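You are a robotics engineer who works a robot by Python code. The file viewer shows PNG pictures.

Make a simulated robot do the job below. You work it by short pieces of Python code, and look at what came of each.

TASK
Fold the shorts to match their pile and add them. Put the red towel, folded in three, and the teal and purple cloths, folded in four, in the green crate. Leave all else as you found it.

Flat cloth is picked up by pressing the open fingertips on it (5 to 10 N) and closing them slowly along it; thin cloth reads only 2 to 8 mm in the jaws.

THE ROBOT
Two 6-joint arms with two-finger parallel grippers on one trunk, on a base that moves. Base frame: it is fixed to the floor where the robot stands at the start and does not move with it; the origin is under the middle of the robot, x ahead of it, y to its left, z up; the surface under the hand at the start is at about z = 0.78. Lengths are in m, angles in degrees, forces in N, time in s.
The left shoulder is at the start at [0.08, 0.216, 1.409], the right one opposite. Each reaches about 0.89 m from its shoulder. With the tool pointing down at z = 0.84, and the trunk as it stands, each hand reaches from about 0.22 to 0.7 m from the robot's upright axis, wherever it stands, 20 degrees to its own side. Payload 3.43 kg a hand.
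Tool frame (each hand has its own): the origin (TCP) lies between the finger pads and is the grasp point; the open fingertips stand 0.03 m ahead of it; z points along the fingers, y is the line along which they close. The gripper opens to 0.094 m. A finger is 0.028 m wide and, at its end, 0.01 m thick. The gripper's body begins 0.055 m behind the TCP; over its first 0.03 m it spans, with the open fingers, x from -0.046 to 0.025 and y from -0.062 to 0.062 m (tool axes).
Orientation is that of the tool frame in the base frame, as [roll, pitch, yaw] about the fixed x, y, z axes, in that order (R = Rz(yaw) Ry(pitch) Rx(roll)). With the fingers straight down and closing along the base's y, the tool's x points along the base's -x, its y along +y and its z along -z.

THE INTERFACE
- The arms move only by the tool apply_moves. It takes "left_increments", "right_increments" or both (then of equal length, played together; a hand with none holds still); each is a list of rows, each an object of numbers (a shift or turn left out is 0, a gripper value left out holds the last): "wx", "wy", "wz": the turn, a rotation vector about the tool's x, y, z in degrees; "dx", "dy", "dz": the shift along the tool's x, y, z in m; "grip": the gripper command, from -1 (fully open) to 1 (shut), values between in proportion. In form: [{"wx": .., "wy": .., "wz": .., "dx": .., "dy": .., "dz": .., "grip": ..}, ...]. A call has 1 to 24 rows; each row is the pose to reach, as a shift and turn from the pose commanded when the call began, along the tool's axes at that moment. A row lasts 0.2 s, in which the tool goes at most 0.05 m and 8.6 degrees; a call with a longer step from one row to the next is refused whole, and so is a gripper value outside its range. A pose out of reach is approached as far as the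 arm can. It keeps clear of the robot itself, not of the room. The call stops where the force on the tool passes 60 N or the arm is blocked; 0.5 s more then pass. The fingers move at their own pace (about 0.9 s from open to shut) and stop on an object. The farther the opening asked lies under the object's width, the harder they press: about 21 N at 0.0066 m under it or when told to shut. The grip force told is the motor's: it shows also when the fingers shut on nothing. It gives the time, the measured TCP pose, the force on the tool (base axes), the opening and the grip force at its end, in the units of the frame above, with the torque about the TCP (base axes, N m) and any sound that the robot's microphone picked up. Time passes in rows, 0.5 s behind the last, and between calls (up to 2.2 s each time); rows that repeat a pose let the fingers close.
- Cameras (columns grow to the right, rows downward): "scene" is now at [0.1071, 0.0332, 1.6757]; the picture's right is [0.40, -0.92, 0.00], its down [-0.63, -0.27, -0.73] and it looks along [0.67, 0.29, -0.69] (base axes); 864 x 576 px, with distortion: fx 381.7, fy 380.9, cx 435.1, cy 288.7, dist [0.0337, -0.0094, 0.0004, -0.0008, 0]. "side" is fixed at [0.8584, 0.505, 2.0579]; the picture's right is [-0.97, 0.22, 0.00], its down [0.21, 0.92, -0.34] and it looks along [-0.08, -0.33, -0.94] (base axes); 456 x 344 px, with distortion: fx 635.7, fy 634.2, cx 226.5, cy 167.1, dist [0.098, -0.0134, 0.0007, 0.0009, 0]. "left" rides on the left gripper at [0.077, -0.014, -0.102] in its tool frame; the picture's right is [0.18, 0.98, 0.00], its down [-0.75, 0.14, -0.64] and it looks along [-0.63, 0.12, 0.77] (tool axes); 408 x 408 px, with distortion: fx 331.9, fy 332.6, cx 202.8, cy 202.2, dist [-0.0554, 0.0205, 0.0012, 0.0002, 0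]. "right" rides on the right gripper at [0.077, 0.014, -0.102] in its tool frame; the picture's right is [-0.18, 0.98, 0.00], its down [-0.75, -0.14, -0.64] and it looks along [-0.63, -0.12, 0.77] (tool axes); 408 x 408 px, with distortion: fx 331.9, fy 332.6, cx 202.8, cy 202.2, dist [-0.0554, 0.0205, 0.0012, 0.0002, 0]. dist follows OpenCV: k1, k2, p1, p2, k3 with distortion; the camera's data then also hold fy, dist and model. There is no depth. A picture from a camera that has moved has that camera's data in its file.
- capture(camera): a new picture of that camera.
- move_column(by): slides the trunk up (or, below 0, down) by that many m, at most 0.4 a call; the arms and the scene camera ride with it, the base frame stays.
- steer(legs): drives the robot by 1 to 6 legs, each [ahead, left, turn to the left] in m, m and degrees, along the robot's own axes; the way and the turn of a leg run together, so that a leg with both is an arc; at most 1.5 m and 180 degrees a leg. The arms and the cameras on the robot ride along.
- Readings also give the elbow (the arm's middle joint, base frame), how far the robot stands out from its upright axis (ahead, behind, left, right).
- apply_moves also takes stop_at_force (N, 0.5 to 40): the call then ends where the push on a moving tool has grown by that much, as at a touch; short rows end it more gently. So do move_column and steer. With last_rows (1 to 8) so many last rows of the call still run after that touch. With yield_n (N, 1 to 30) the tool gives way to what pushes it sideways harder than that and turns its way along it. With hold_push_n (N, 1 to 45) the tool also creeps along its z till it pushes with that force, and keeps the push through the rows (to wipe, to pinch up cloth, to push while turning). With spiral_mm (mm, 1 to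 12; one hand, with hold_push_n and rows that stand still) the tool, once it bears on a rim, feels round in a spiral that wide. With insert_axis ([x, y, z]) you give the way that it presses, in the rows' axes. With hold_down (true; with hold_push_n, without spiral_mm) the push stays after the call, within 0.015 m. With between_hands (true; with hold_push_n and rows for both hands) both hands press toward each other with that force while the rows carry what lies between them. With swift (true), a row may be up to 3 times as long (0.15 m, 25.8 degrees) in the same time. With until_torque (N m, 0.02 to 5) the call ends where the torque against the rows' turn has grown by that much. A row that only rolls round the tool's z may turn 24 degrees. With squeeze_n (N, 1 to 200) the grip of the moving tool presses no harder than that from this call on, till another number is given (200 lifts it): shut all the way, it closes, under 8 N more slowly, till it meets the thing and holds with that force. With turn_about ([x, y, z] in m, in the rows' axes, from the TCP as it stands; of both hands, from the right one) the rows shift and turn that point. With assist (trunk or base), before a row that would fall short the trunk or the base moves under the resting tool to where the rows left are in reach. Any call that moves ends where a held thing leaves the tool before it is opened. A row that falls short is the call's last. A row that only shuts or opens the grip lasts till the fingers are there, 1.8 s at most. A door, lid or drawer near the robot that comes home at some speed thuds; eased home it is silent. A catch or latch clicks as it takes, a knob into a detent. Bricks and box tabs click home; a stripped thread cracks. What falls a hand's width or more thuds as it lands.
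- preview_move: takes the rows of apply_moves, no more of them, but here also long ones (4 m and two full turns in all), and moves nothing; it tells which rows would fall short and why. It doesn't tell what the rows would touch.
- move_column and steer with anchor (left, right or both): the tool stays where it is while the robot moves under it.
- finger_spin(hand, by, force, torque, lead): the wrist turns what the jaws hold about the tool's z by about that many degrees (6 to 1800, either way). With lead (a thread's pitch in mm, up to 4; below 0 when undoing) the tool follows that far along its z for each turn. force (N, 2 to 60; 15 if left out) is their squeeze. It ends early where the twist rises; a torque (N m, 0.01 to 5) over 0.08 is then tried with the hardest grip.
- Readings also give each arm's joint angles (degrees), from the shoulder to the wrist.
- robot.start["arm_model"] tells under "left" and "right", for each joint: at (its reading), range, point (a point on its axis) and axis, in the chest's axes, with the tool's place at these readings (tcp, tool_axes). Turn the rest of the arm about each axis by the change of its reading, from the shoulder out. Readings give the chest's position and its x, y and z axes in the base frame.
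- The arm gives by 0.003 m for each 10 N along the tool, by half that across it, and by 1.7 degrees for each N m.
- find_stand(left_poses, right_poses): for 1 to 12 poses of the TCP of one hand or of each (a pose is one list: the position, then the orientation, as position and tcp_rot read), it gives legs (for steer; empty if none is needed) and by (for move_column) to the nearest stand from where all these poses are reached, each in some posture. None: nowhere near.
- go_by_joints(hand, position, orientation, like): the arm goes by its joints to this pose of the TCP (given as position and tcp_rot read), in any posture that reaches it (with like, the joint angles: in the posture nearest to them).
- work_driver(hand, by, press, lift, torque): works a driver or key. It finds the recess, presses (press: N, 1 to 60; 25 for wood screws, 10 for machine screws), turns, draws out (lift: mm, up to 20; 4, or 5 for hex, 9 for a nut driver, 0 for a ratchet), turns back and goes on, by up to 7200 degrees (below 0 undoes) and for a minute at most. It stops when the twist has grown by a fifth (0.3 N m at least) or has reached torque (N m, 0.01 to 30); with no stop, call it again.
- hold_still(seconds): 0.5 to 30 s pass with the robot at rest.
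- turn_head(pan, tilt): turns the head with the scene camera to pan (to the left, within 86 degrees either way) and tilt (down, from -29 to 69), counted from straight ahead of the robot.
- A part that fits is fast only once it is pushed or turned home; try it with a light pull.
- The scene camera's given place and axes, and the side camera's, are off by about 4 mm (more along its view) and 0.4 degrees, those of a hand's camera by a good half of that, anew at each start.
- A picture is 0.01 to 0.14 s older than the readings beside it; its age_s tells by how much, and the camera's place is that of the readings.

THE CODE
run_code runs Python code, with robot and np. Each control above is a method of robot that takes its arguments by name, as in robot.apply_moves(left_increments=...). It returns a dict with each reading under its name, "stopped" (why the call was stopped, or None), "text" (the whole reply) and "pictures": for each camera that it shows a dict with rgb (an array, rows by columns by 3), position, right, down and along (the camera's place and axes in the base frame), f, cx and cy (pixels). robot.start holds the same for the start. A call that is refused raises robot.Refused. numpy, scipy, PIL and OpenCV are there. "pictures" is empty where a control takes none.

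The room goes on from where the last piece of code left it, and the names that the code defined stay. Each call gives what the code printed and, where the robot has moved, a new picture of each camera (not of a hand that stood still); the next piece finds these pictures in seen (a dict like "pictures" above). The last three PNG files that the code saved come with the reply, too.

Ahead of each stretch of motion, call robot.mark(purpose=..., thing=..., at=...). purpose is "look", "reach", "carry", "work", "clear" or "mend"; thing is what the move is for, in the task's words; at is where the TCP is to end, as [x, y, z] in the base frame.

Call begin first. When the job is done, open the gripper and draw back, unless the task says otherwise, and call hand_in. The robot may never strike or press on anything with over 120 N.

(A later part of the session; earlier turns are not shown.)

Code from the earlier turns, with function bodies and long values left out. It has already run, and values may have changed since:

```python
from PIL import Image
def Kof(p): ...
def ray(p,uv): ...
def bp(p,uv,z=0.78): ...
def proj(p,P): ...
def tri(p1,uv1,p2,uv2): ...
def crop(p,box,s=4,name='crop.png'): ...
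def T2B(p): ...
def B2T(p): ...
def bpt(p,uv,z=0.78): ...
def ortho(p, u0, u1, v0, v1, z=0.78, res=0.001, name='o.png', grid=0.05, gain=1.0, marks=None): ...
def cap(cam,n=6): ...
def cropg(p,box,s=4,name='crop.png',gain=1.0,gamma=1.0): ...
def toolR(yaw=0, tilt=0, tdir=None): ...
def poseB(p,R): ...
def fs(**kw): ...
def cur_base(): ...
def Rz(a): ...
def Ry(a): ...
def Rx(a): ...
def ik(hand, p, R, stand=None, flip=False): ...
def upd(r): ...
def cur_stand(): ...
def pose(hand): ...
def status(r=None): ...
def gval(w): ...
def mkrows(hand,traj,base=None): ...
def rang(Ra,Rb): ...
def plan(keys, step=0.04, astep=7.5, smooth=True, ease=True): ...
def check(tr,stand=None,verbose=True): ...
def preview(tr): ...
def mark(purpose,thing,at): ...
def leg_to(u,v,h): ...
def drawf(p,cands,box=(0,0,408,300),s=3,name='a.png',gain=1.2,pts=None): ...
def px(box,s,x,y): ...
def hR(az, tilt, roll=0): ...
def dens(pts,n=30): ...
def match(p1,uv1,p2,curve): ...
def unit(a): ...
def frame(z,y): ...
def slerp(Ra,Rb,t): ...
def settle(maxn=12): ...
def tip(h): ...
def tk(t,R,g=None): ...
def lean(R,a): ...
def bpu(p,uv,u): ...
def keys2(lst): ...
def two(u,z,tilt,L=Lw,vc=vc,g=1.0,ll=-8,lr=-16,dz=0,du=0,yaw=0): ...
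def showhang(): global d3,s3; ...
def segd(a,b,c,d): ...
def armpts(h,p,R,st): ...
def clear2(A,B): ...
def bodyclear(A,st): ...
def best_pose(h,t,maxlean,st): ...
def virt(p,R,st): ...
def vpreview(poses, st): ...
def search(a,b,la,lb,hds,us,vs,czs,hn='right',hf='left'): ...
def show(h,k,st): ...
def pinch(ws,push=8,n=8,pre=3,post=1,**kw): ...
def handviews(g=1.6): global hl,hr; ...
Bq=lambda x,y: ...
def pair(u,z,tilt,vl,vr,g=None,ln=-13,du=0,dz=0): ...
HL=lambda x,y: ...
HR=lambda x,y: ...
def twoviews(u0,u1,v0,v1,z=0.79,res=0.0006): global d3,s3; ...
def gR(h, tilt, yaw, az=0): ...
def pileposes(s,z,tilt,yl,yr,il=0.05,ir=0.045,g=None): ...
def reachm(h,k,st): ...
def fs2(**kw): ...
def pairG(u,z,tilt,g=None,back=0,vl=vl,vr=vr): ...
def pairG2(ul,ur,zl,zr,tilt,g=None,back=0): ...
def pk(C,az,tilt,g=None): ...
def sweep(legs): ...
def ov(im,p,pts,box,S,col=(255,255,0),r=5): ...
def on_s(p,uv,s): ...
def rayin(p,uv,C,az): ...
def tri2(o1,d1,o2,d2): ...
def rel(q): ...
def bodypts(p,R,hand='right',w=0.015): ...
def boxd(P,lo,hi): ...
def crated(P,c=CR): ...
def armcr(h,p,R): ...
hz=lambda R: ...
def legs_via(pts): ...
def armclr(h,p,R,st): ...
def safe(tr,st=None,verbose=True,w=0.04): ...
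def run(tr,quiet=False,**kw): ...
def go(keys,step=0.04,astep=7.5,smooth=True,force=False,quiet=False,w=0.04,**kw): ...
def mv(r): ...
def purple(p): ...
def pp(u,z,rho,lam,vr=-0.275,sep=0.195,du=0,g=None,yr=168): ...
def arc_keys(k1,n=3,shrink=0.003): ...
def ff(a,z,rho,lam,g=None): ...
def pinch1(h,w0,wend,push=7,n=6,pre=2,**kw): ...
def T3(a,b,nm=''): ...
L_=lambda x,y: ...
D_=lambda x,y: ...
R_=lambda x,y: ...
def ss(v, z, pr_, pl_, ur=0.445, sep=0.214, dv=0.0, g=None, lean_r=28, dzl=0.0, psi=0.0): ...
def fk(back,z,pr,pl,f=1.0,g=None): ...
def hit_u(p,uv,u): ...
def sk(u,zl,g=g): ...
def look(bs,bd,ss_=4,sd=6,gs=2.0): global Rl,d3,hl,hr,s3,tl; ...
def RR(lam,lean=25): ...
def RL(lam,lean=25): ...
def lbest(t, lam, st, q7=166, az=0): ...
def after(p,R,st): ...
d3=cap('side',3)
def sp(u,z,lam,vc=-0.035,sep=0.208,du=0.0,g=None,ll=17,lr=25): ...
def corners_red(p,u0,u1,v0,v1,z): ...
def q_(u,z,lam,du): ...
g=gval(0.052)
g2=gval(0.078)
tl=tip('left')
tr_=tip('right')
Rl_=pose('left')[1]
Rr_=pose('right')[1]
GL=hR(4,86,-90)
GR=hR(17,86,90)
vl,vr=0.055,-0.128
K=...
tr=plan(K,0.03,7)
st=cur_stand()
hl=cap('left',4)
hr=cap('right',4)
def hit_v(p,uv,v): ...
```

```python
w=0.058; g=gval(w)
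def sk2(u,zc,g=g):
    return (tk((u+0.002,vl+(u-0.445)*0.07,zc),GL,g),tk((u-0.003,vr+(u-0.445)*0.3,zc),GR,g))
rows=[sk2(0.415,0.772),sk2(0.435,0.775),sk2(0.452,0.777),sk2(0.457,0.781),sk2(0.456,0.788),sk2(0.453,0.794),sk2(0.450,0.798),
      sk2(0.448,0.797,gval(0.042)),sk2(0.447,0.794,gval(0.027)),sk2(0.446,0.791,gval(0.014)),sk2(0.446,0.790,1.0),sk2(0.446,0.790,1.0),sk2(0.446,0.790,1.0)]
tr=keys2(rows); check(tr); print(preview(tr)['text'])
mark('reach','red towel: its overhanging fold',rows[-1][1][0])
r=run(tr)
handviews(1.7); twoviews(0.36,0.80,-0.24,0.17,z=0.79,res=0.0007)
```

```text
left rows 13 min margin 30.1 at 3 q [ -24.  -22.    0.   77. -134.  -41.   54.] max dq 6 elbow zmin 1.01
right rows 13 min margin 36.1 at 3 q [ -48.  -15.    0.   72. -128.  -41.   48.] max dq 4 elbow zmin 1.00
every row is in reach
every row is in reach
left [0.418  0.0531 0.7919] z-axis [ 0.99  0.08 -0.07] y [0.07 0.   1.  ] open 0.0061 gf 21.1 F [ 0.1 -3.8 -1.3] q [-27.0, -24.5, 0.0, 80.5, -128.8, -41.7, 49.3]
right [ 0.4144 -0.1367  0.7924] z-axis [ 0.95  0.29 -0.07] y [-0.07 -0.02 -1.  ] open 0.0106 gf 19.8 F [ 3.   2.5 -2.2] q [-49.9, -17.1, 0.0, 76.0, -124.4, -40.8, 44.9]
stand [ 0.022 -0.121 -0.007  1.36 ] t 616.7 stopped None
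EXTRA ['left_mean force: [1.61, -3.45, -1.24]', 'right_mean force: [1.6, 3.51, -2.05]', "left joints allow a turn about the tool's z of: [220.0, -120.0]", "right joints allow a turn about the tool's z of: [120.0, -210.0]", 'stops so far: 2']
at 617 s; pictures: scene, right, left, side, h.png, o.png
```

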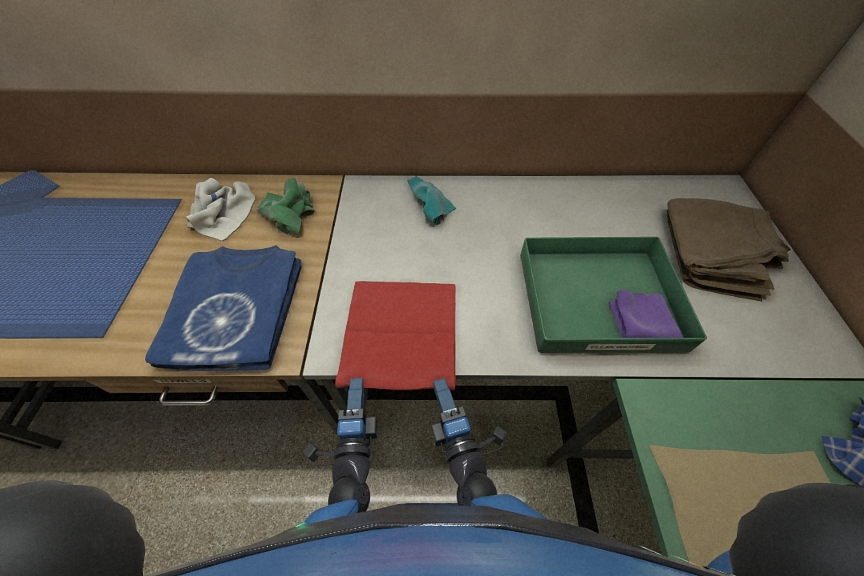

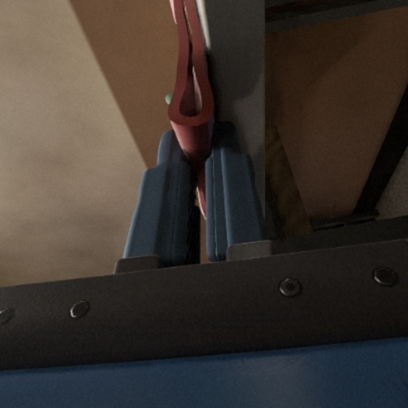

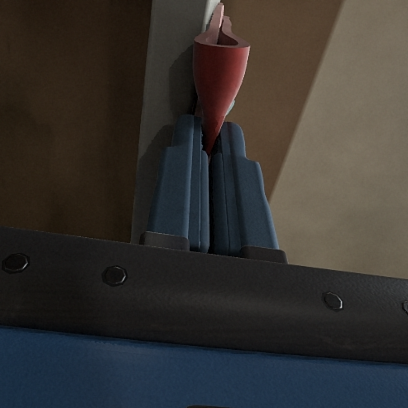

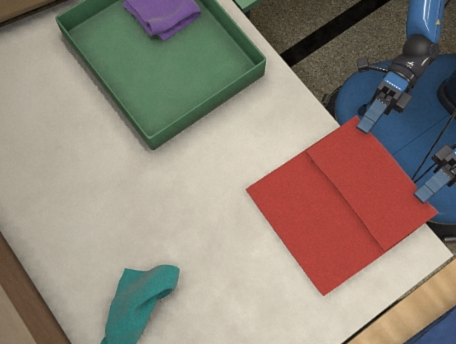

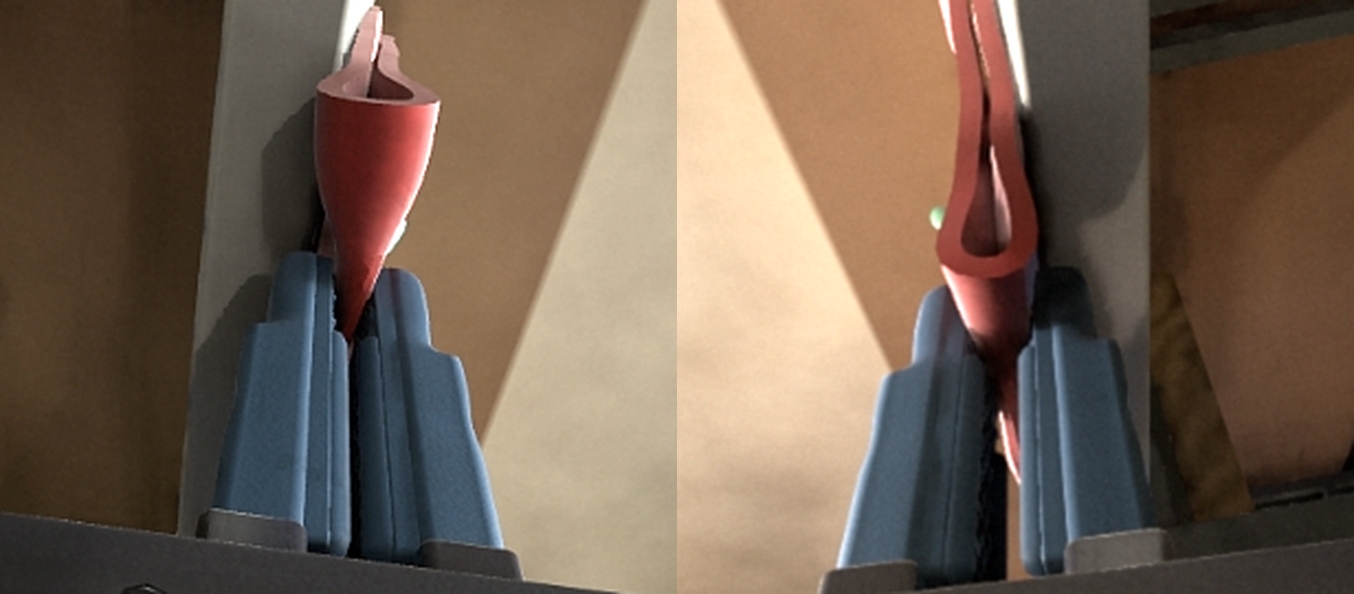

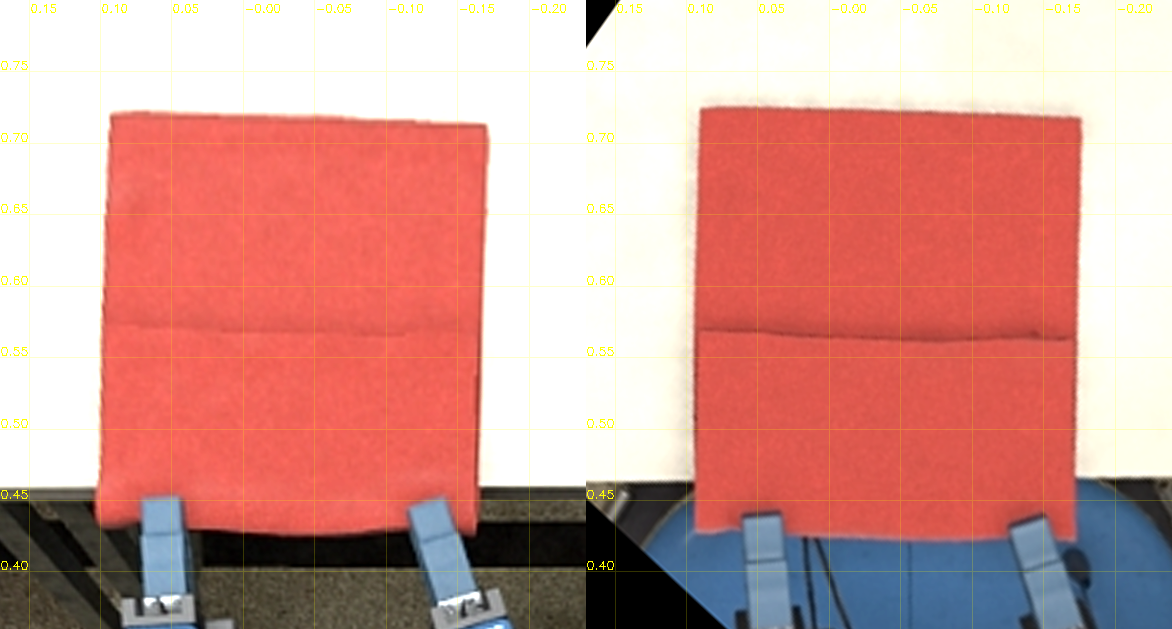

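```python
tl=tip('left'); tr_=tip('right'); c0=(tl+tr_)/2; dl=tl-c0; GL_=pose('left')[1]; GR_=pose('right')[1]; print(c0,dl)
def pair(u,v,z,lam,psi=0.0,g=None):
    M=Rz(psi); P=M@Ry(86-lam); c=np.array([u,v,z]); d=M@dl
    return (tk(c+d,P@GL_,g),tk(c-d,P@GR_,g))
def rep(ks,st):
    for k in ks:
        a=reachm('left',k[0],st); b=reachm('right',k[1],st)
        print(np.round([a[0],a[1],bodyclear(a[2],st)],2),np.round([b[0],b[1],bodyclear(b[2],st)],2),'aa %.3f'%clear2(a[2],b[2]),ik('left',*k[0][:2],st)[0].round(0),ik('right',*k[1][:2],st)[0].round(0),np.round(min(armclr('left',*k[0][:2],st)[0],armclr('right',*k[1][:2],st)[0]),2))
PS=-89.2
lay=[pair(0.671,-0.535,1.16,55,PS),pair(0.671,-0.53,1.06,48,PS),pair(0.671,-0.45,1.0,38,PS),pair(0.671,-0.375,0.94,25,PS),pair(0.671,-0.40,0.915,14,PS),pair(0.671,-0.47,0.875,2,PS),pair(0.671,-0.522,0.815,-5,PS)]
for SC in [(0.23,-0.2,-45,1.36),(0.2,-0.18,-50,1.36),(0.24,-0.17,-55,1.36),(0.25,-0.2,-55,1.36)]:
    print(SC,sweep([leg_to(*SC[:3])])); rep(lay,SC)
```

```text
[ 0.44539887 -0.03624194  0.78997898] [ 0.00245787  0.09162281 -0.00022387]
(0.23, -0.2, -45, 1.36) (array([0.106, 0.107, 0.232, 0.32 ]), array([  0.23,  -0.2 , -45.  ]))
[ 0.29 14.97  0.35] [0.3 3.4 0.2] aa 0.189 [   7.   25.    0.  123.   36. -100. -116.] [ -54.   23.    0.  125.  -61. -112.  -45.] 0.25
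[ 0.26 20.87  0.32] [0.28 8.11 0.2 ] aa 0.182 [   5.   17.    0.  117.   31.  -94. -124.] [ -52.   14.    0.  120.  -50. -107.  -30.] 0.24
[ 0.28 14.07  0.29] [0.26 4.94 0.18] aa 0.161 [  11.   10.    0.  120.   28. -101. -131.] [ -59.   12.    0.  116.  -43. -110.  -15.] 0.26
[0.28 8.46 0.28] [0.23 6.63 0.17] aa 0.134 [  15.    5.    0.  120.   20. -107. -140.] [ -64.   11.    0.  110.  -30. -108.    0.] 0.27
[0.24 6.22 0.29] [ 0.24 11.04  0.19] aa 0.147 [   7.   10.    0.  111.    8. -109. -137.] [ -54.    8.    0.  112.  -16. -104.   -1.] 0.25
[0.15 8.95 0.31] [ 0.22 18.09  0.22] aa 0.170 [  -5.   20.    0.   90.   -2. -106. -130.] [-37.   6.   0. 108.   1. -97. -10.] 0.22
[ 0.06 20.07  0.34] [ 0.17 26.73  0.24] aa 0.189 [ -10.   31.    0.   62.   -6.  -95. -125.] [-25.   7.   0.  96.  11. -88. -20.] 0.19
(0.2, -0.18, -50, 1.36) (array([0.15 , 0.114, 0.262, 0.34 ]), array([  0.2 ,  -0.18, -50.  ]))
[ 0.27 15.84  0.38] [0.25 8.04 0.21] aa 0.189 [  13.   27.    0.  119.   38.  -99. -118.] [ -54.   28.    0.  115.  -56. -107.  -43.] 0.25
[ 0.25 21.33  0.34] [ 0.24 12.84  0.2 ] aa 0.177 [  12.   19.    0.  113.   32.  -94. -126.] [ -52.   20.    0.  111.  -47. -102.  -30.] 0.25
[ 0.26 14.39  0.31] [0.22 9.78 0.18] aa 0.156 [  18.   12.    0.  116.   29. -101. -133.] [ -59.   18.    0.  107.  -40. -105.  -17.] 0.26
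[0.26 8.79 0.29] [ 0.2  10.99  0.17] aa 0.129 [  22.    8.    0.  116.   20. -106. -141.] [ -63.   16.    0.  103.  -28. -104.   -3.] 0.27
[0.22 6.96 0.31] [ 0.2  14.4   0.19] aa 0.142 [  13.   12.    0.  108.    9. -108. -139.] [ -54.   14.    0.  103.  -14. -101.   -5.] 0.25
[ 0.13 10.38  0.34] [ 0.18 20.55  0.22] aa 0.166 [   2.   23.    0.   86.   -2. -105. -132.] [-39.  14.   0.  98.   2. -94. -13.] 0.22
[ 0.05 22.41  0.37] [ 0.13 29.42  0.25] aa 0.186 [  -3.   34.    0.   57.   -6.  -93. -126.] [-29.  16.   0.  84.  11. -86. -22.] 0.19
(0.24, -0.17, -55, 1.36) (array([0.141, 0.09 , 0.222, 0.35 ]), array([  0.24,  -0.17, -55.  ]))
[ 0.31 13.61  0.36] [0.28 8.   0.19] aa 0.189 [  15.   22.    0.  127.   36. -101. -114.] [ -56.   25.    0.  120.  -55. -107.  -46.] 0.24
[ 0.28 20.05  0.32] [ 0.26 13.17  0.19] aa 0.185 [  14.   14.    0.  121.   30.  -95. -122.] [ -54.   17.    0.  116.  -45. -102.  -33.] 0.24
[ 0.3  13.5   0.29] [0.24 9.69 0.17] aa 0.164 [  20.    6.    0.  124.   28. -102. -130.] [ -62.   14.    0.  113.  -39. -105.  -19.] 0.26
[0.3  8.03 0.26] [ 0.22 10.35  0.16] aa 0.137 [  24.    1.    0.  124.   19. -107. -139.] [ -66.   12.    0.  108.  -27. -105.   -6.] 0.27
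[0.26 5.38 0.28] [ 0.22 13.65  0.19] aa 0.151 [  15.    6.    0.  116.    8. -110. -135.] [ -57.   11.    0.  108.  -14. -101.   -7.] 0.25
[0.17 7.3  0.32] [ 0.19 19.4   0.22] aa 0.173 [   4.   17.    0.   95.   -2. -108. -129.] [-40.  11.   0. 101.   3. -96. -16.] 0.22
[ 0.08 17.41  0.35] [ 0.14 27.85  0.24] aa 0.190 [  -2.   27.    0.   69.   -6.  -98. -123.] [-30.  14.   0.  87.  12. -87. -25.] 0.19
(0.25, -0.2, -55, 1.36) (array([0.111, 0.102, 0.212, 0.32 ]), array([  0.25,  -0.2 , -55.  ]))
[ 0.34 10.86  0.35] [0.29 5.49 0.18] aa 0.183 [  18.   19.    0.  133.   38. -104. -114.] [ -60.   24.    0.  122.  -58. -110.  -45.] 0.22
[ 0.31 17.74  0.3 ] [ 0.27 10.39  0.18] aa 0.182 [  16.   10.    0.  127.   32.  -97. -123.] [ -59.   15.    0.  118.  -48. -105.  -31.] 0.23
[ 0.32 11.49  0.27] [0.25 7.14 0.16] aa 0.157 [  23.    3.    0.  129.   29. -104. -132.] [ -66.   13.    0.  114.  -41. -108.  -17.] 0.24
[0.32 6.52 0.25] [0.22 8.42 0.15] aa 0.127 [  28.   -2.    0.  128.   21. -108. -142.] [ -70.   12.    0.  109.  -29. -107.   -2.] 0.26
[0.28 4.16 0.27] [ 0.23 12.31  0.17] aa 0.143 [  18.    2.    0.  121.    9. -111. -138.] [ -61.   10.    0.  110.  -15. -103.   -3.] 0.24
[0.19 5.48 0.3 ] [ 0.21 18.76  0.21] aa 0.169 [   5.   13.    0.  101.   -2. -110. -130.] [-44.   9.   0. 105.   2. -96. -13.] 0.21
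[ 0.11 14.4   0.33] [ 0.15 27.32  0.23] aa 0.187 [  -1.   21.    0.   77.   -7. -101. -125.] [-34.  10.   0.  91.  11. -88. -22.] 0.19
at 617 s; pictures: none, as the robot has not moved
```

```python
res=[]
for su in np.arange(0.10,0.28,0.02):
  for sv in np.arange(-0.22,-0.05,0.02):
    for sh in range(-60,-20,5):
        st=(su,sv,sh,1.36); A=[reachm('left',k[0],st) for k in lay]; B=[reachm('right',k[1],st) for k in lay]
        rm=min(min(a[0] for a in A),min(b[0] for b in B)); jm=min(min(a[1] for a in A),min(b[1] for b in B)); bc=min(min(bodyclear(b[2],st) for b in B),min(bodyclear(a[2],st) for a in A)); aa=min(clear2(a[2],b[2]) for a,b in zip(A,B))
        if rm>0.012 and jm>4 and bc>0.195: res.append((round(su,2),round(sv,2),sh,round(rm,3),round(jm,1),round(bc,3),round(aa,3)))
res.sort(key=lambda x:-min(x[5]-0.19,x[3],x[6]-0.11))
for x in res[:14]: print([float(y) for y in x],sweep([leg_to(*x[:3])])[0])
```

```text
at 617 s; pictures: none, as the robot has not moved
```

```python
lay=[pair(0.671,-0.535,1.15,58,PS),pair(0.671,-0.53,1.06,50,PS),pair(0.671,-0.455,1.0,38,PS),pair(0.671,-0.39,0.94,20,PS),pair(0.671,-0.41,0.912,12,PS),pair(0.671,-0.47,0.875,2,PS),pair(0.671,-0.522,0.815,-5,PS)]
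res=[]
for su in np.arange(0.04,0.28,0.02):
  for sv in np.arange(-0.24,-0.05,0.02):
    for sh in range(-60,-20,5):
        st=(su,sv,sh,1.36); A=[reachm('left',k[0],st) for k in lay]; B=[reachm('right',k[1],st) for k in lay]
        rm=min(min(a[0] for a in A),min(b[0] for b in B)); jm=min(min(a[1] for a in A),min(b[1] for b in B)); bc=min(min(bodyclear(b[2],st) for b in B),min(bodyclear(a[2],st) for a in A)); aa=min(clear2(a[2],b[2]) for a,b in zip(A,B))
        if rm>0.012 and jm>3: res.append((round(su,2),round(sv,2),sh,round(rm,3),round(jm,1),round(bc,3),round(aa,3)))
res.sort(key=lambda x:-x[5])
for x in res[:16]: print([float(y) for y in x],sweep([leg_to(*x[:3])])[0])
```

```text
[0.26, -0.14, -40.0, 0.014, 6.9, 0.205, 0.17] [0.121 0.072 0.202 0.38 ]
[0.26, -0.12, -45.0, 0.016, 8.9, 0.205, 0.172] [0.145 0.061 0.202 0.4  ]
[0.26, -0.1, -50.0, 0.018, 8.7, 0.205, 0.174] [0.173 0.041 0.202 0.402]
[0.24, -0.08, -55.0, 0.012, 9.3, 0.203, 0.171] [0.215 0.04  0.222 0.402]
[0.26, -0.08, -55.0, 0.02, 8.5, 0.203, 0.176] [0.204 0.022 0.202 0.402]
[0.24, -0.06, -60.0, 0.014, 9.1, 0.202, 0.172] [0.237 0.024 0.222 0.403]
[0.26, -0.06, -60.0, 0.022, 8.4, 0.202, 0.177] [0.232 0.011 0.202 0.403]
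[0.22, -0.14, -45.0, 0.014, 9.1, 0.2, 0.159] [0.156 0.091 0.242 0.38 ]
[0.24, -0.18, -35.0, 0.018, 3.2, 0.2, 0.157] [0.091 0.091 0.222 0.34 ]
[0.24, -0.16, -40.0, 0.021, 6.1, 0.2, 0.161] [0.114 0.087 0.222 0.36 ]
[0.24, -0.14, -45.0, 0.023, 8.5, 0.2, 0.164] [0.142 0.083 0.222 0.38 ]
[0.24, -0.12, -50.0, 0.026, 8.3, 0.199, 0.166] [0.172 0.068 0.222 0.4  ]
[0.26, -0.12, -50.0, 0.034, 7.6, 0.199, 0.17] [0.158 0.052 0.202 0.4  ]
[0.26, -0.1, -55.0, 0.036, 7.5, 0.199, 0.172] [0.188 0.037 0.202 0.402]
[0.2, -0.2, -35.0, 0.012, 3.9, 0.198, 0.141] [0.104 0.114 0.262 0.32 ]
[0.22, -0.12, -50.0, 0.017, 9.0, 0.198, 0.161] [0.184 0.085 0.242 0.4  ]
at 617 s; pictures: none, as the robot has not moved
```

```python
SC=(0.24,-0.14,-45,1.36)
print(vpreview({'left':[k[0] for k in lay[1:]],'right':[k[1] for k in lay[1:]]},SC))
lift=[pair(0.455,-0.036,0.84,76),pair(0.50,-0.036,0.93,62),pair(0.575,-0.04,1.03,57,-2),pair(0.615,-0.06,1.11,58,-18),pair(0.606,-0.096,1.15,58,-44.2)]
tr=plan(keys2(lift),0.03,6.5); check(tr); print(safe(tr,w=0.01)); print(preview(tr)['text']); rep(lift,cur_stand())
print(np.round([np.linalg.norm(a[0]+a[1][:,2]*0.03-b[0]-b[1][:,2]*0.03) for a,b in zip(tr['left'],tr['right'])],3))
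```

```text
left hand would fall short: row 1 (row 1: the arm can't take that pose from this posture; short by 0.277 m and 41.0 degrees; another posture of the arm reaches the last pose; with assist the robot looks for a place from which the rows are in reach)
left rows 18 min margin 15.9 at 9 q [-11.  -5.   0. 131. -12. -71. -81.] max dq 26 elbow zmin 1.00
right rows 18 min margin 10.4 at 17 q [ -45.   19.    0.  127.  -56. -105.  -47.] max dq 24 elbow zmin 1.00
left arm-crate 0.491 arm-table 0.251 body-crate 0.387 finger-crate 0.405 body-table 0.215 umax 0.686
right arm-crate 0.326 arm-table 0.246 body-crate 0.172 finger-crate 0.225 body-table 0.201 umax 0.592
arm-arm 0.187 hand-hand 0.106
True
every row is in reach
every row is in reach
[ 0.2  35.61  0.23] [ 0.18 43.28  0.21] aa 0.189 [-24. -30.   0. 103. -94. -27.  10.] [-46. -23.   0.  98. -88. -28.   8.] 0.33
[ 0.3  21.3   0.23] [ 0.28 26.54  0.22] aa 0.189 [-16. -25.   0. 126. -27. -44. -62.] [-35. -18.   0. 120. -21. -42. -59.] 0.33
[ 0.33 15.91  0.23] [ 0.31 20.44  0.23] aa 0.189 [-11.  -4.   0. 131. -12. -71. -81.] [-27.  -1.   0. 127.  -8. -68. -73.] 0.36
[ 0.31 20.09  0.29] [ 0.32 17.47  0.23] aa 0.189 [ -4.  13.   0. 127.   8. -82. -99.] [-33.  10.   0. 130. -26. -85. -61.] 0.37
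[ 0.26 24.79  0.34] [ 0.31 10.41  0.21] aa 0.189 [  -0.   25.    0.  116.   32.  -90. -116.] [ -45.   19.    0.  127.  -56. -105.  -47.] 0.38
[0.183 0.183 0.183 0.183 0.183 0.183 0.183 0.183 0.183 0.183 0.184 0.184
 0.184 0.182 0.18  0.18  0.182 0.183]
at 617 s; pictures: scene, side
```

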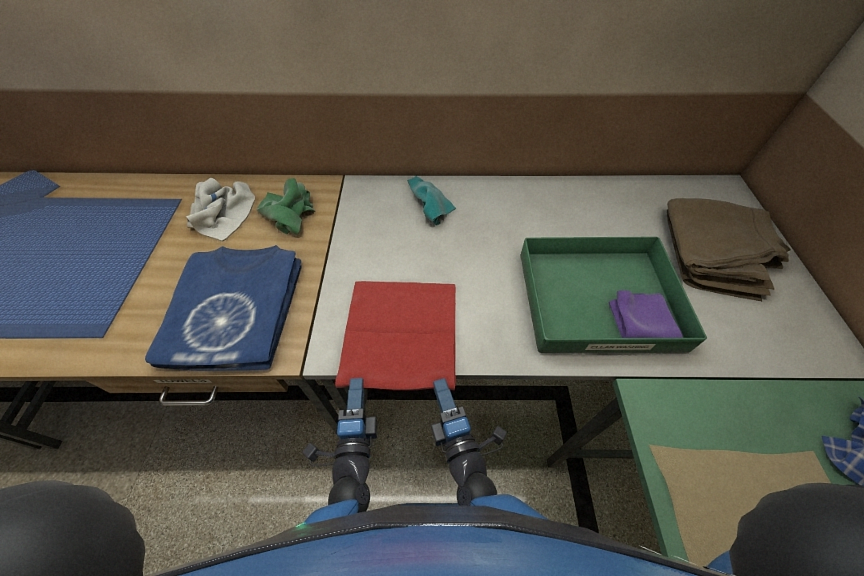

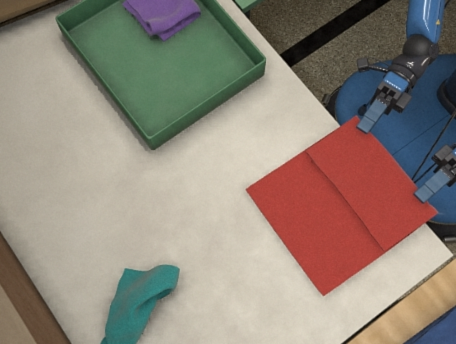

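```python
mark('carry','red towel, one third folded, to the green crate',lay[0][1][0])
r=go(keys2(lift),0.03,astep=6.5,w=0.01)
print(vpreview({'left':[k[0] for k in lay[1:]],'right':[k[1] for k in lay[1:]]},SC))
s3=cap('scene',2); cropg(s3,(320,130,560,380),4,'a.png',1.8); handviews(1.6)
```

```text
left [ 0.6512 -0.0155  1.166 ] z-axis [ 0.66 -0.54 -0.53] y [ 0.38 -0.37  0.85] open 0.005 gf 20.9 F [ 0.  -1.2 -1.7] q [0.0, 25.2, 0.0, 116.4, 32.5, -90.3, -115.6]
right [ 0.5164 -0.1491  1.1659] z-axis [ 0.78 -0.36 -0.51] y [-0.39  0.35 -0.85] open 0.0108 gf 20.5 F [ 1.2 -1.  -2. ] q [-45.8, 19.0, 0.0, 126.5, -56.9, -104.7, -47.5]
stand [ 0.022 -0.121 -0.007  1.36 ] t 620.9 stopped None
EXTRA ["left joints allow a turn about the tool's z of: [50.0, -280.0]", "right joints allow a turn about the tool's z of: [220.0, -120.0]", 'stops so far: 2']
every row is in reach
at 623 s; pictures: scene, right, left, side, a.png, h.png
```

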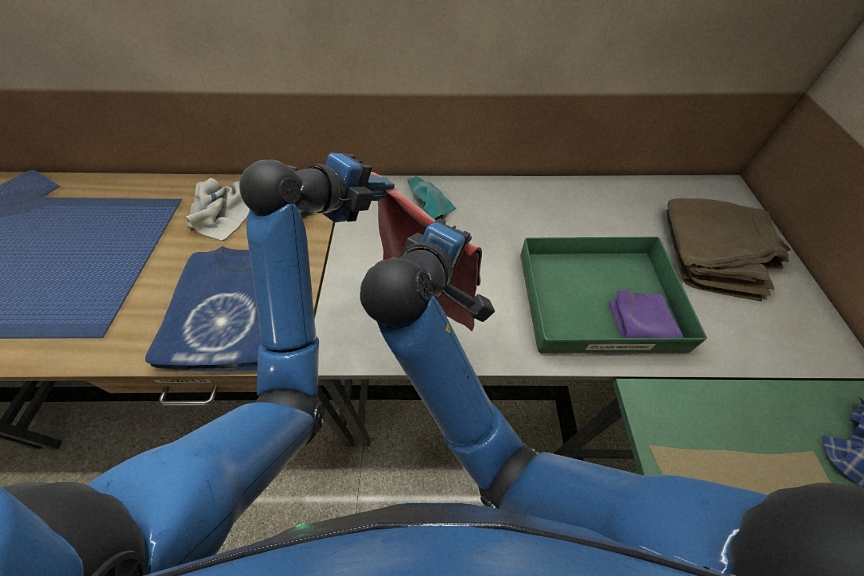

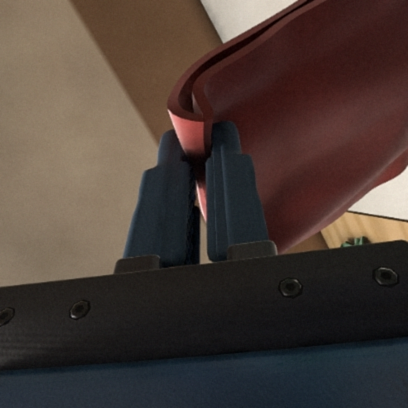

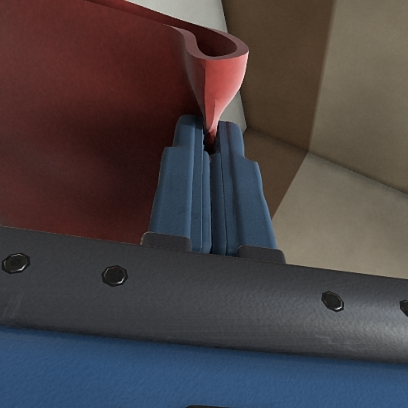

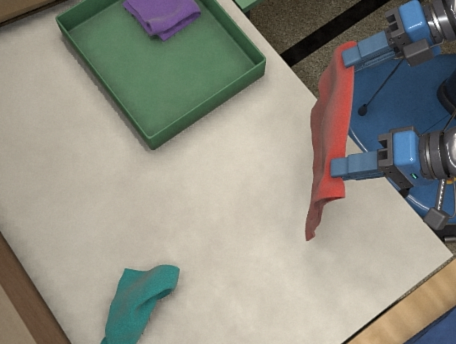

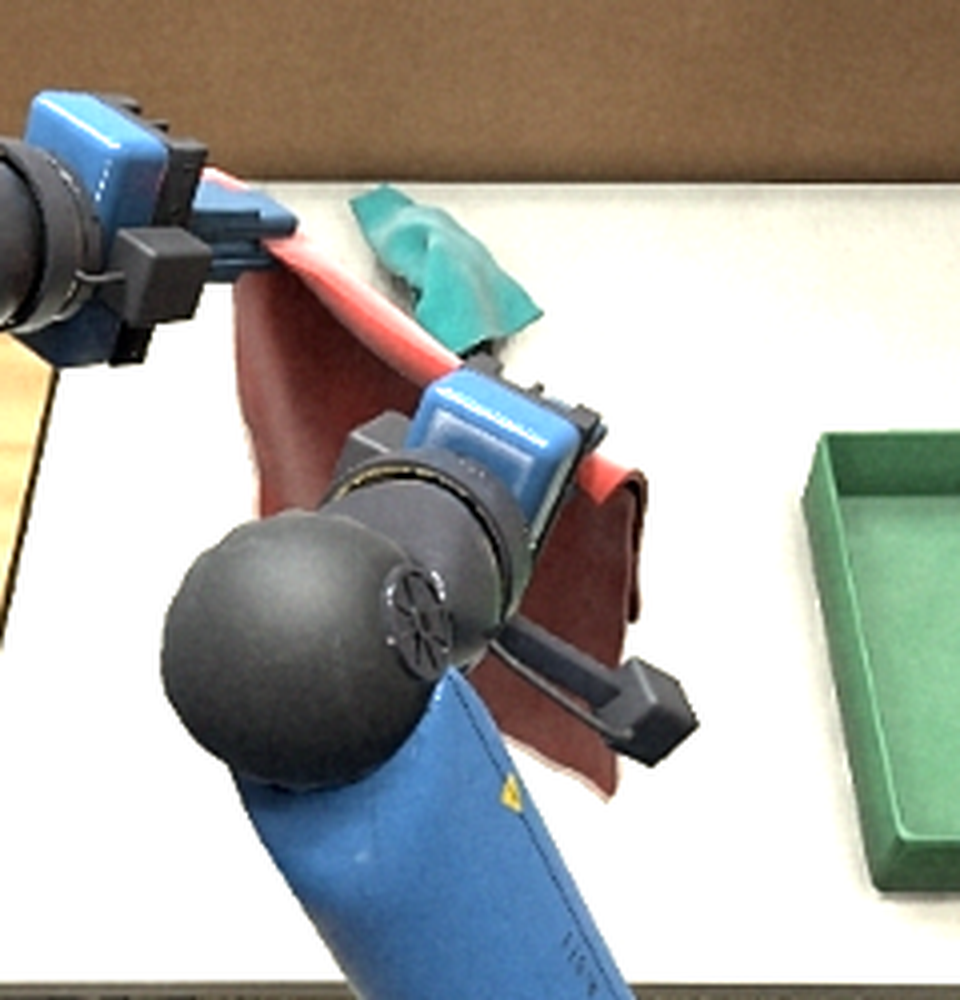

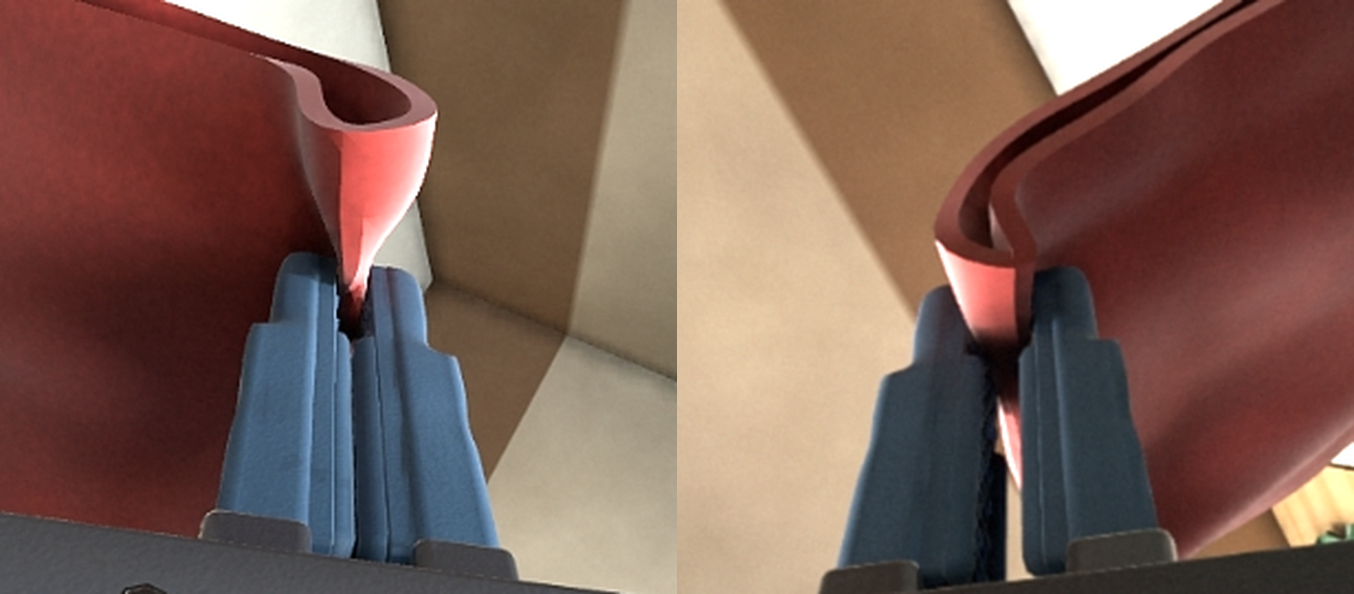

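```python
r=mv(robot.steer(legs=[leg_to(*SC[:3])])); status(r); print(tip('left'),tip('right'))
for i in range(6): robot.capture(camera='side')
look((280,140,560,420),(30,0,290,190),3.5,4)
```

```text
left [ 0.7547 -0.5082  1.1668] z-axis [ 0.09 -0.85 -0.53] y [ 0.01 -0.53  0.85] open 0.005 gf 20.9 F [-1.  -2.1 -2.6] q [0.0, 25.2, 0.0, 116.5, 32.5, -90.1, -115.6]
right [ 0.5649 -0.5075  1.1665] z-axis [ 0.3  -0.81 -0.51] y [-0.03  0.52 -0.85] open 0.0108 gf 20.8 F [ 2.3 -1.1 -0.4] q [-45.7, 19.0, 0.0, 126.5, -56.8, -104.6, -47.5]
stand [  0.235  -0.138 -45.017   1.36 ] t 625.4 stopped None
EXTRA ['stops so far: 2']
[ 0.75732234 -0.53363271  1.15104747] [ 0.57403985 -0.53172563  1.15128084]
at 629 s; pictures: scene, right, left, side, a.png, b.png, h.png
```

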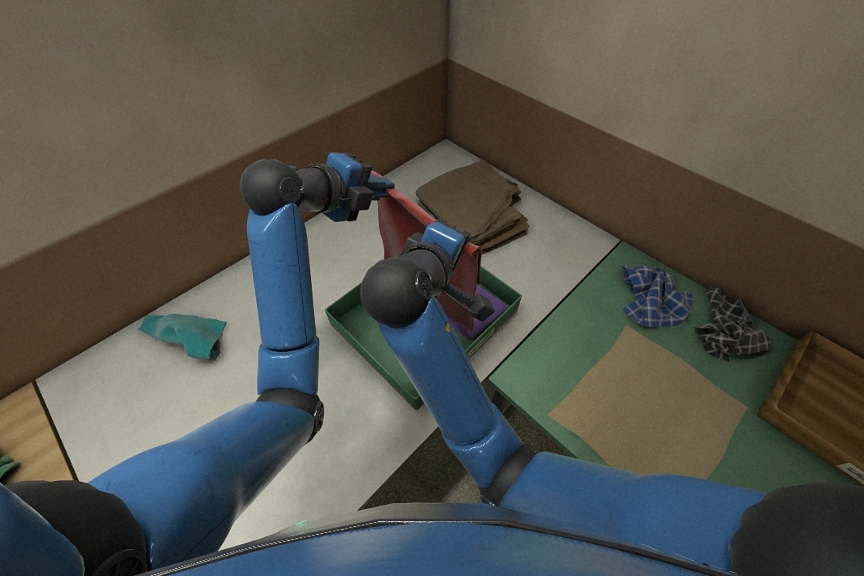

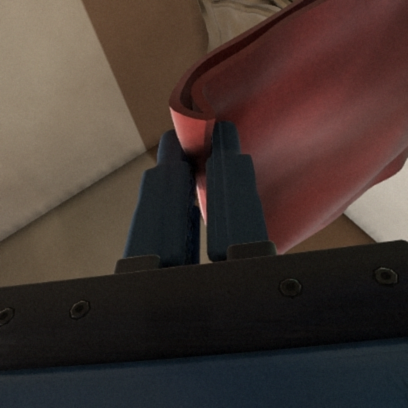

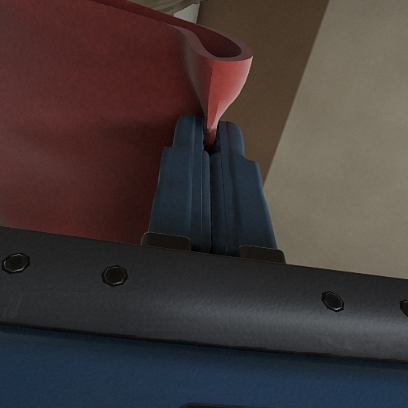

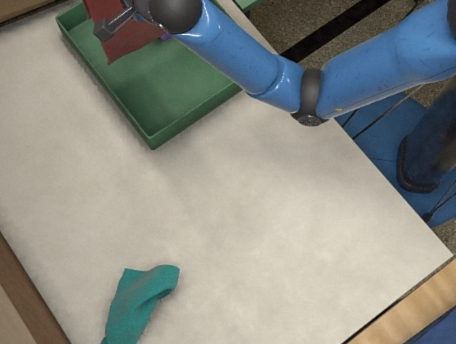

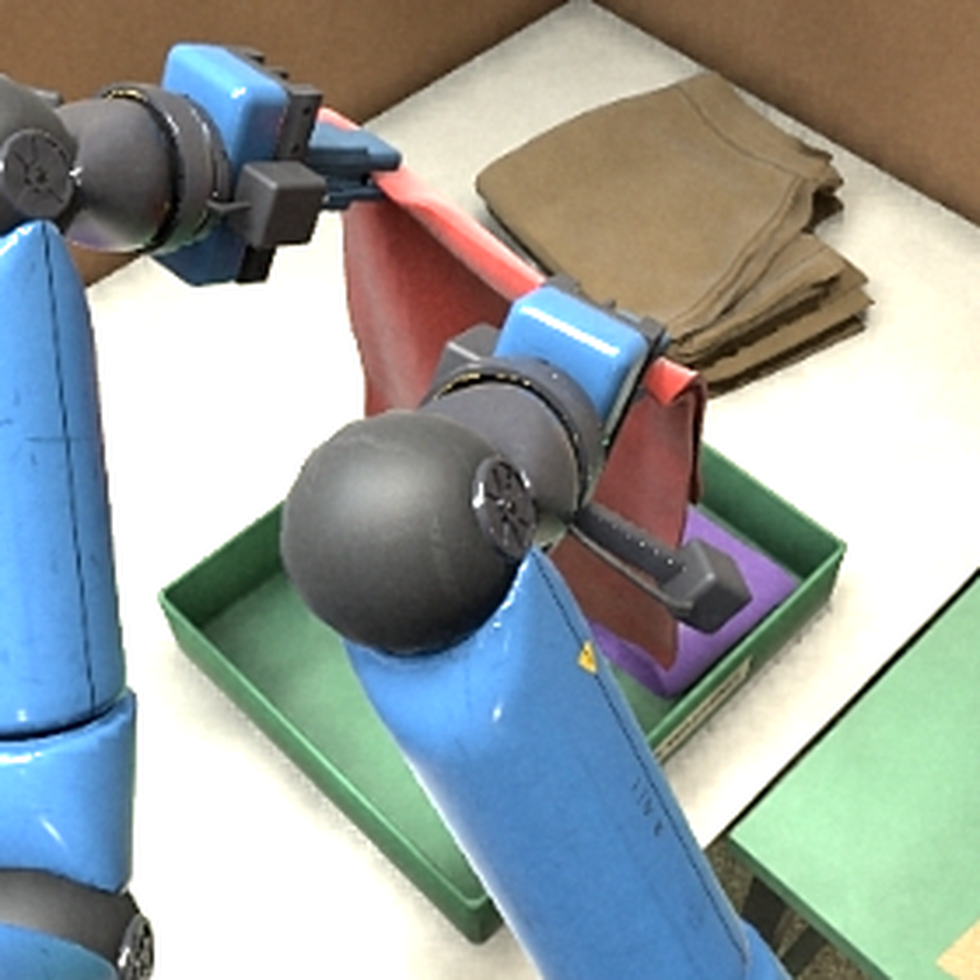

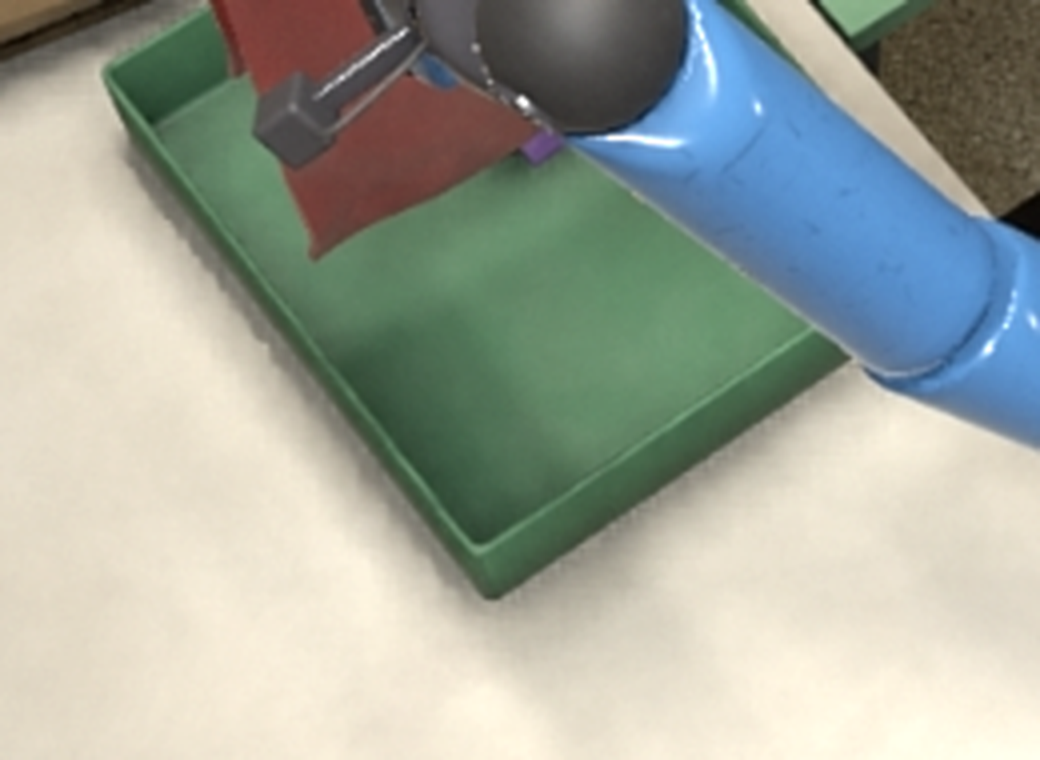

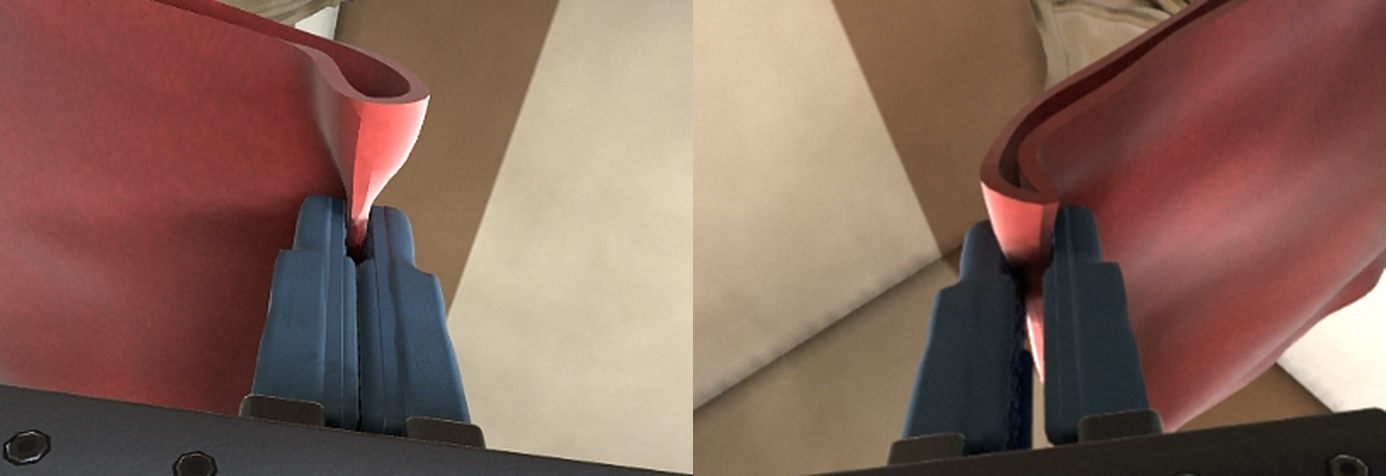

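```python
bs=(280,140); bd=(30,0)
for z in (0.87,0.878,0.886): print(z,'far corner',bpt(d3,px(bd,4,316,261),z).round(4),'mid',bpt(d3,px(bd,4,520,148),z).round(4),'near corner',bpt(s3,px(bs,3.5,668,668),z).round(4),'near edge',bpt(s3,px(bs,3.5,598,625),z).round(4))
print('rim scene: far-left',bpt(s3,px(bs,3.5,161,596),0.845).round(4),'near-left',bpt(s3,px(bs,3.5,472,905),0.845).round(4),'near-right',bpt(s3,px(bs,3.5,845,547),0.845).round(4))
print('rim side: far-left',bpt(d3,px(bd,4,478,547),0.845).round(4),'far-right',bpt(d3,px(bd,4,106,72),0.845).round(4),'purple',bpt(d3,px(bd,4,535,167),0.79).round(4))
```

```text
0.87 far corner [ 0.8047 -0.5452  0.87  ] mid [ 0.6801 -0.5396  0.87  ] near corner [ 0.5414 -0.5521  0.87  ] near edge [ 0.5941 -0.5435  0.87  ]
0.878 far corner [ 0.8059 -0.5407  0.878 ] mid [ 0.6822 -0.5351  0.878 ] near corner [ 0.5389 -0.5484  0.878 ] near edge [ 0.591  -0.5399  0.878 ]
0.886 far corner [ 0.8072 -0.5361  0.886 ] mid [ 0.6842 -0.5305  0.886 ] near corner [ 0.5364 -0.5447  0.886 ] near edge [ 0.5879 -0.5364  0.886 ]
rim scene: far-left [ 0.8264 -0.3636  0.845 ] near-left [ 0.525  -0.3669  0.845 ] near-right [ 0.5267 -0.7203  0.845 ]
rim side: far-left [ 0.8224 -0.3708  0.845 ] far-right [ 0.8312 -0.7237  0.845 ] purple [ 0.6594 -0.5696  0.79  ]
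at 629 s; pictures: none, as the robot has not moved
```

```python
U0=0.6685
KK=[pair(U0,-0.529,1.10,54,PS),pair(U0,-0.524,1.062,50,PS),pair(U0,-0.493,1.04,46,PS),pair(U0,-0.44,1.015,40,PS),pair(U0,-0.402,0.975,30,PS),pair(U0,-0.388,0.942,20,PS)]
tr=plan(keys2(KK),0.022,6.5); check(tr); print(safe(tr,w=0.01)); print(preview(tr)['text']); rep(KK[3:],cur_stand())
mark('work','red towel: lay its last third in the green crate',KK[-1][1][0])
r=go(keys2(KK),0.022,astep=6.5,w=0.01)
twoviews(0.48,0.87,-0.74,-0.33,z=0.789,res=0.0007); 
hl=cap('left',3); hr=cap('right',3)
Image.fromarray(np.hstack([np.array(cropg(hl,(0,0,408,280),1.7,None,1.6)),np.array(cropg(hr,(0,0,408,280),1.7,None,1.4))])).save('h.png')
```

```text
left rows 12 min margin 8.3 at 11 q [   3.   13.    0.  111.   12. -107. -131.] max dq 5 elbow zmin 1.01
right rows 12 min margin 6.0 at 8 q [ -54.   10.    0.  119.  -38. -109.  -18.] max dq 8 elbow zmin 1.01
left arm-crate 0.275 arm-table 0.233 body-crate 0.162 finger-crate 0.091 body-table 0.217 umax 0.848
right arm-crate 0.281 arm-table 0.304 body-crate 0.156 finger-crate 0.089 body-table 0.211 umax 0.597
arm-arm 0.163 hand-hand 0.109
True
every row is in reach
every row is in reach
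[ 0.26 17.34  0.3 ] [0.27 7.04 0.19] aa 0.175 [   5.   14.    0.  117.   26.  -98. -126.] [ -53.   11.    0.  120.  -42. -108.  -22.] 0.29
[ 0.26 11.85  0.29] [0.27 6.47 0.19] aa 0.166 [   6.   12.    0.  116.   20. -103. -130.] [ -54.    9.    0.  118.  -32. -109.  -14.] 0.29
[0.24 8.3  0.3 ] [0.26 8.63 0.2 ] aa 0.163 [   3.   13.    0.  111.   12. -107. -131.] [ -50.    8.    0.  116.  -21. -106.   -9.] 0.28
left [ 0.7585 -0.38    0.9699] z-axis [ 0.08 -0.34 -0.94] y [ 0.01 -0.94  0.34] open 0.005 gf 21.4 F [-1.6 -1.5 -0.3] q [2.8, 12.6, 0.0, 111.5, 11.6, -106.7, -131.1]
right [ 0.5684 -0.378   0.9691] z-axis [ 0.3  -0.31 -0.9 ] y [-0.04  0.94 -0.34] open 0.0106 gf 20.3 F [ 1.4 -1.9 -1. ] q [-50.3, 7.6, 0.0, 116.6, -20.8, -106.5, -8.9]
stand [  0.237  -0.139 -45.023   1.36 ] t 631.4 stopped None
EXTRA ["left joints allow a turn about the tool's z of: [40.0, -300.0]", "right joints allow a turn about the tool's z of: [180.0, -160.0]", 'stops so far: 2']
at 632 s; pictures: scene, right, left, side, o.png, h.png
```

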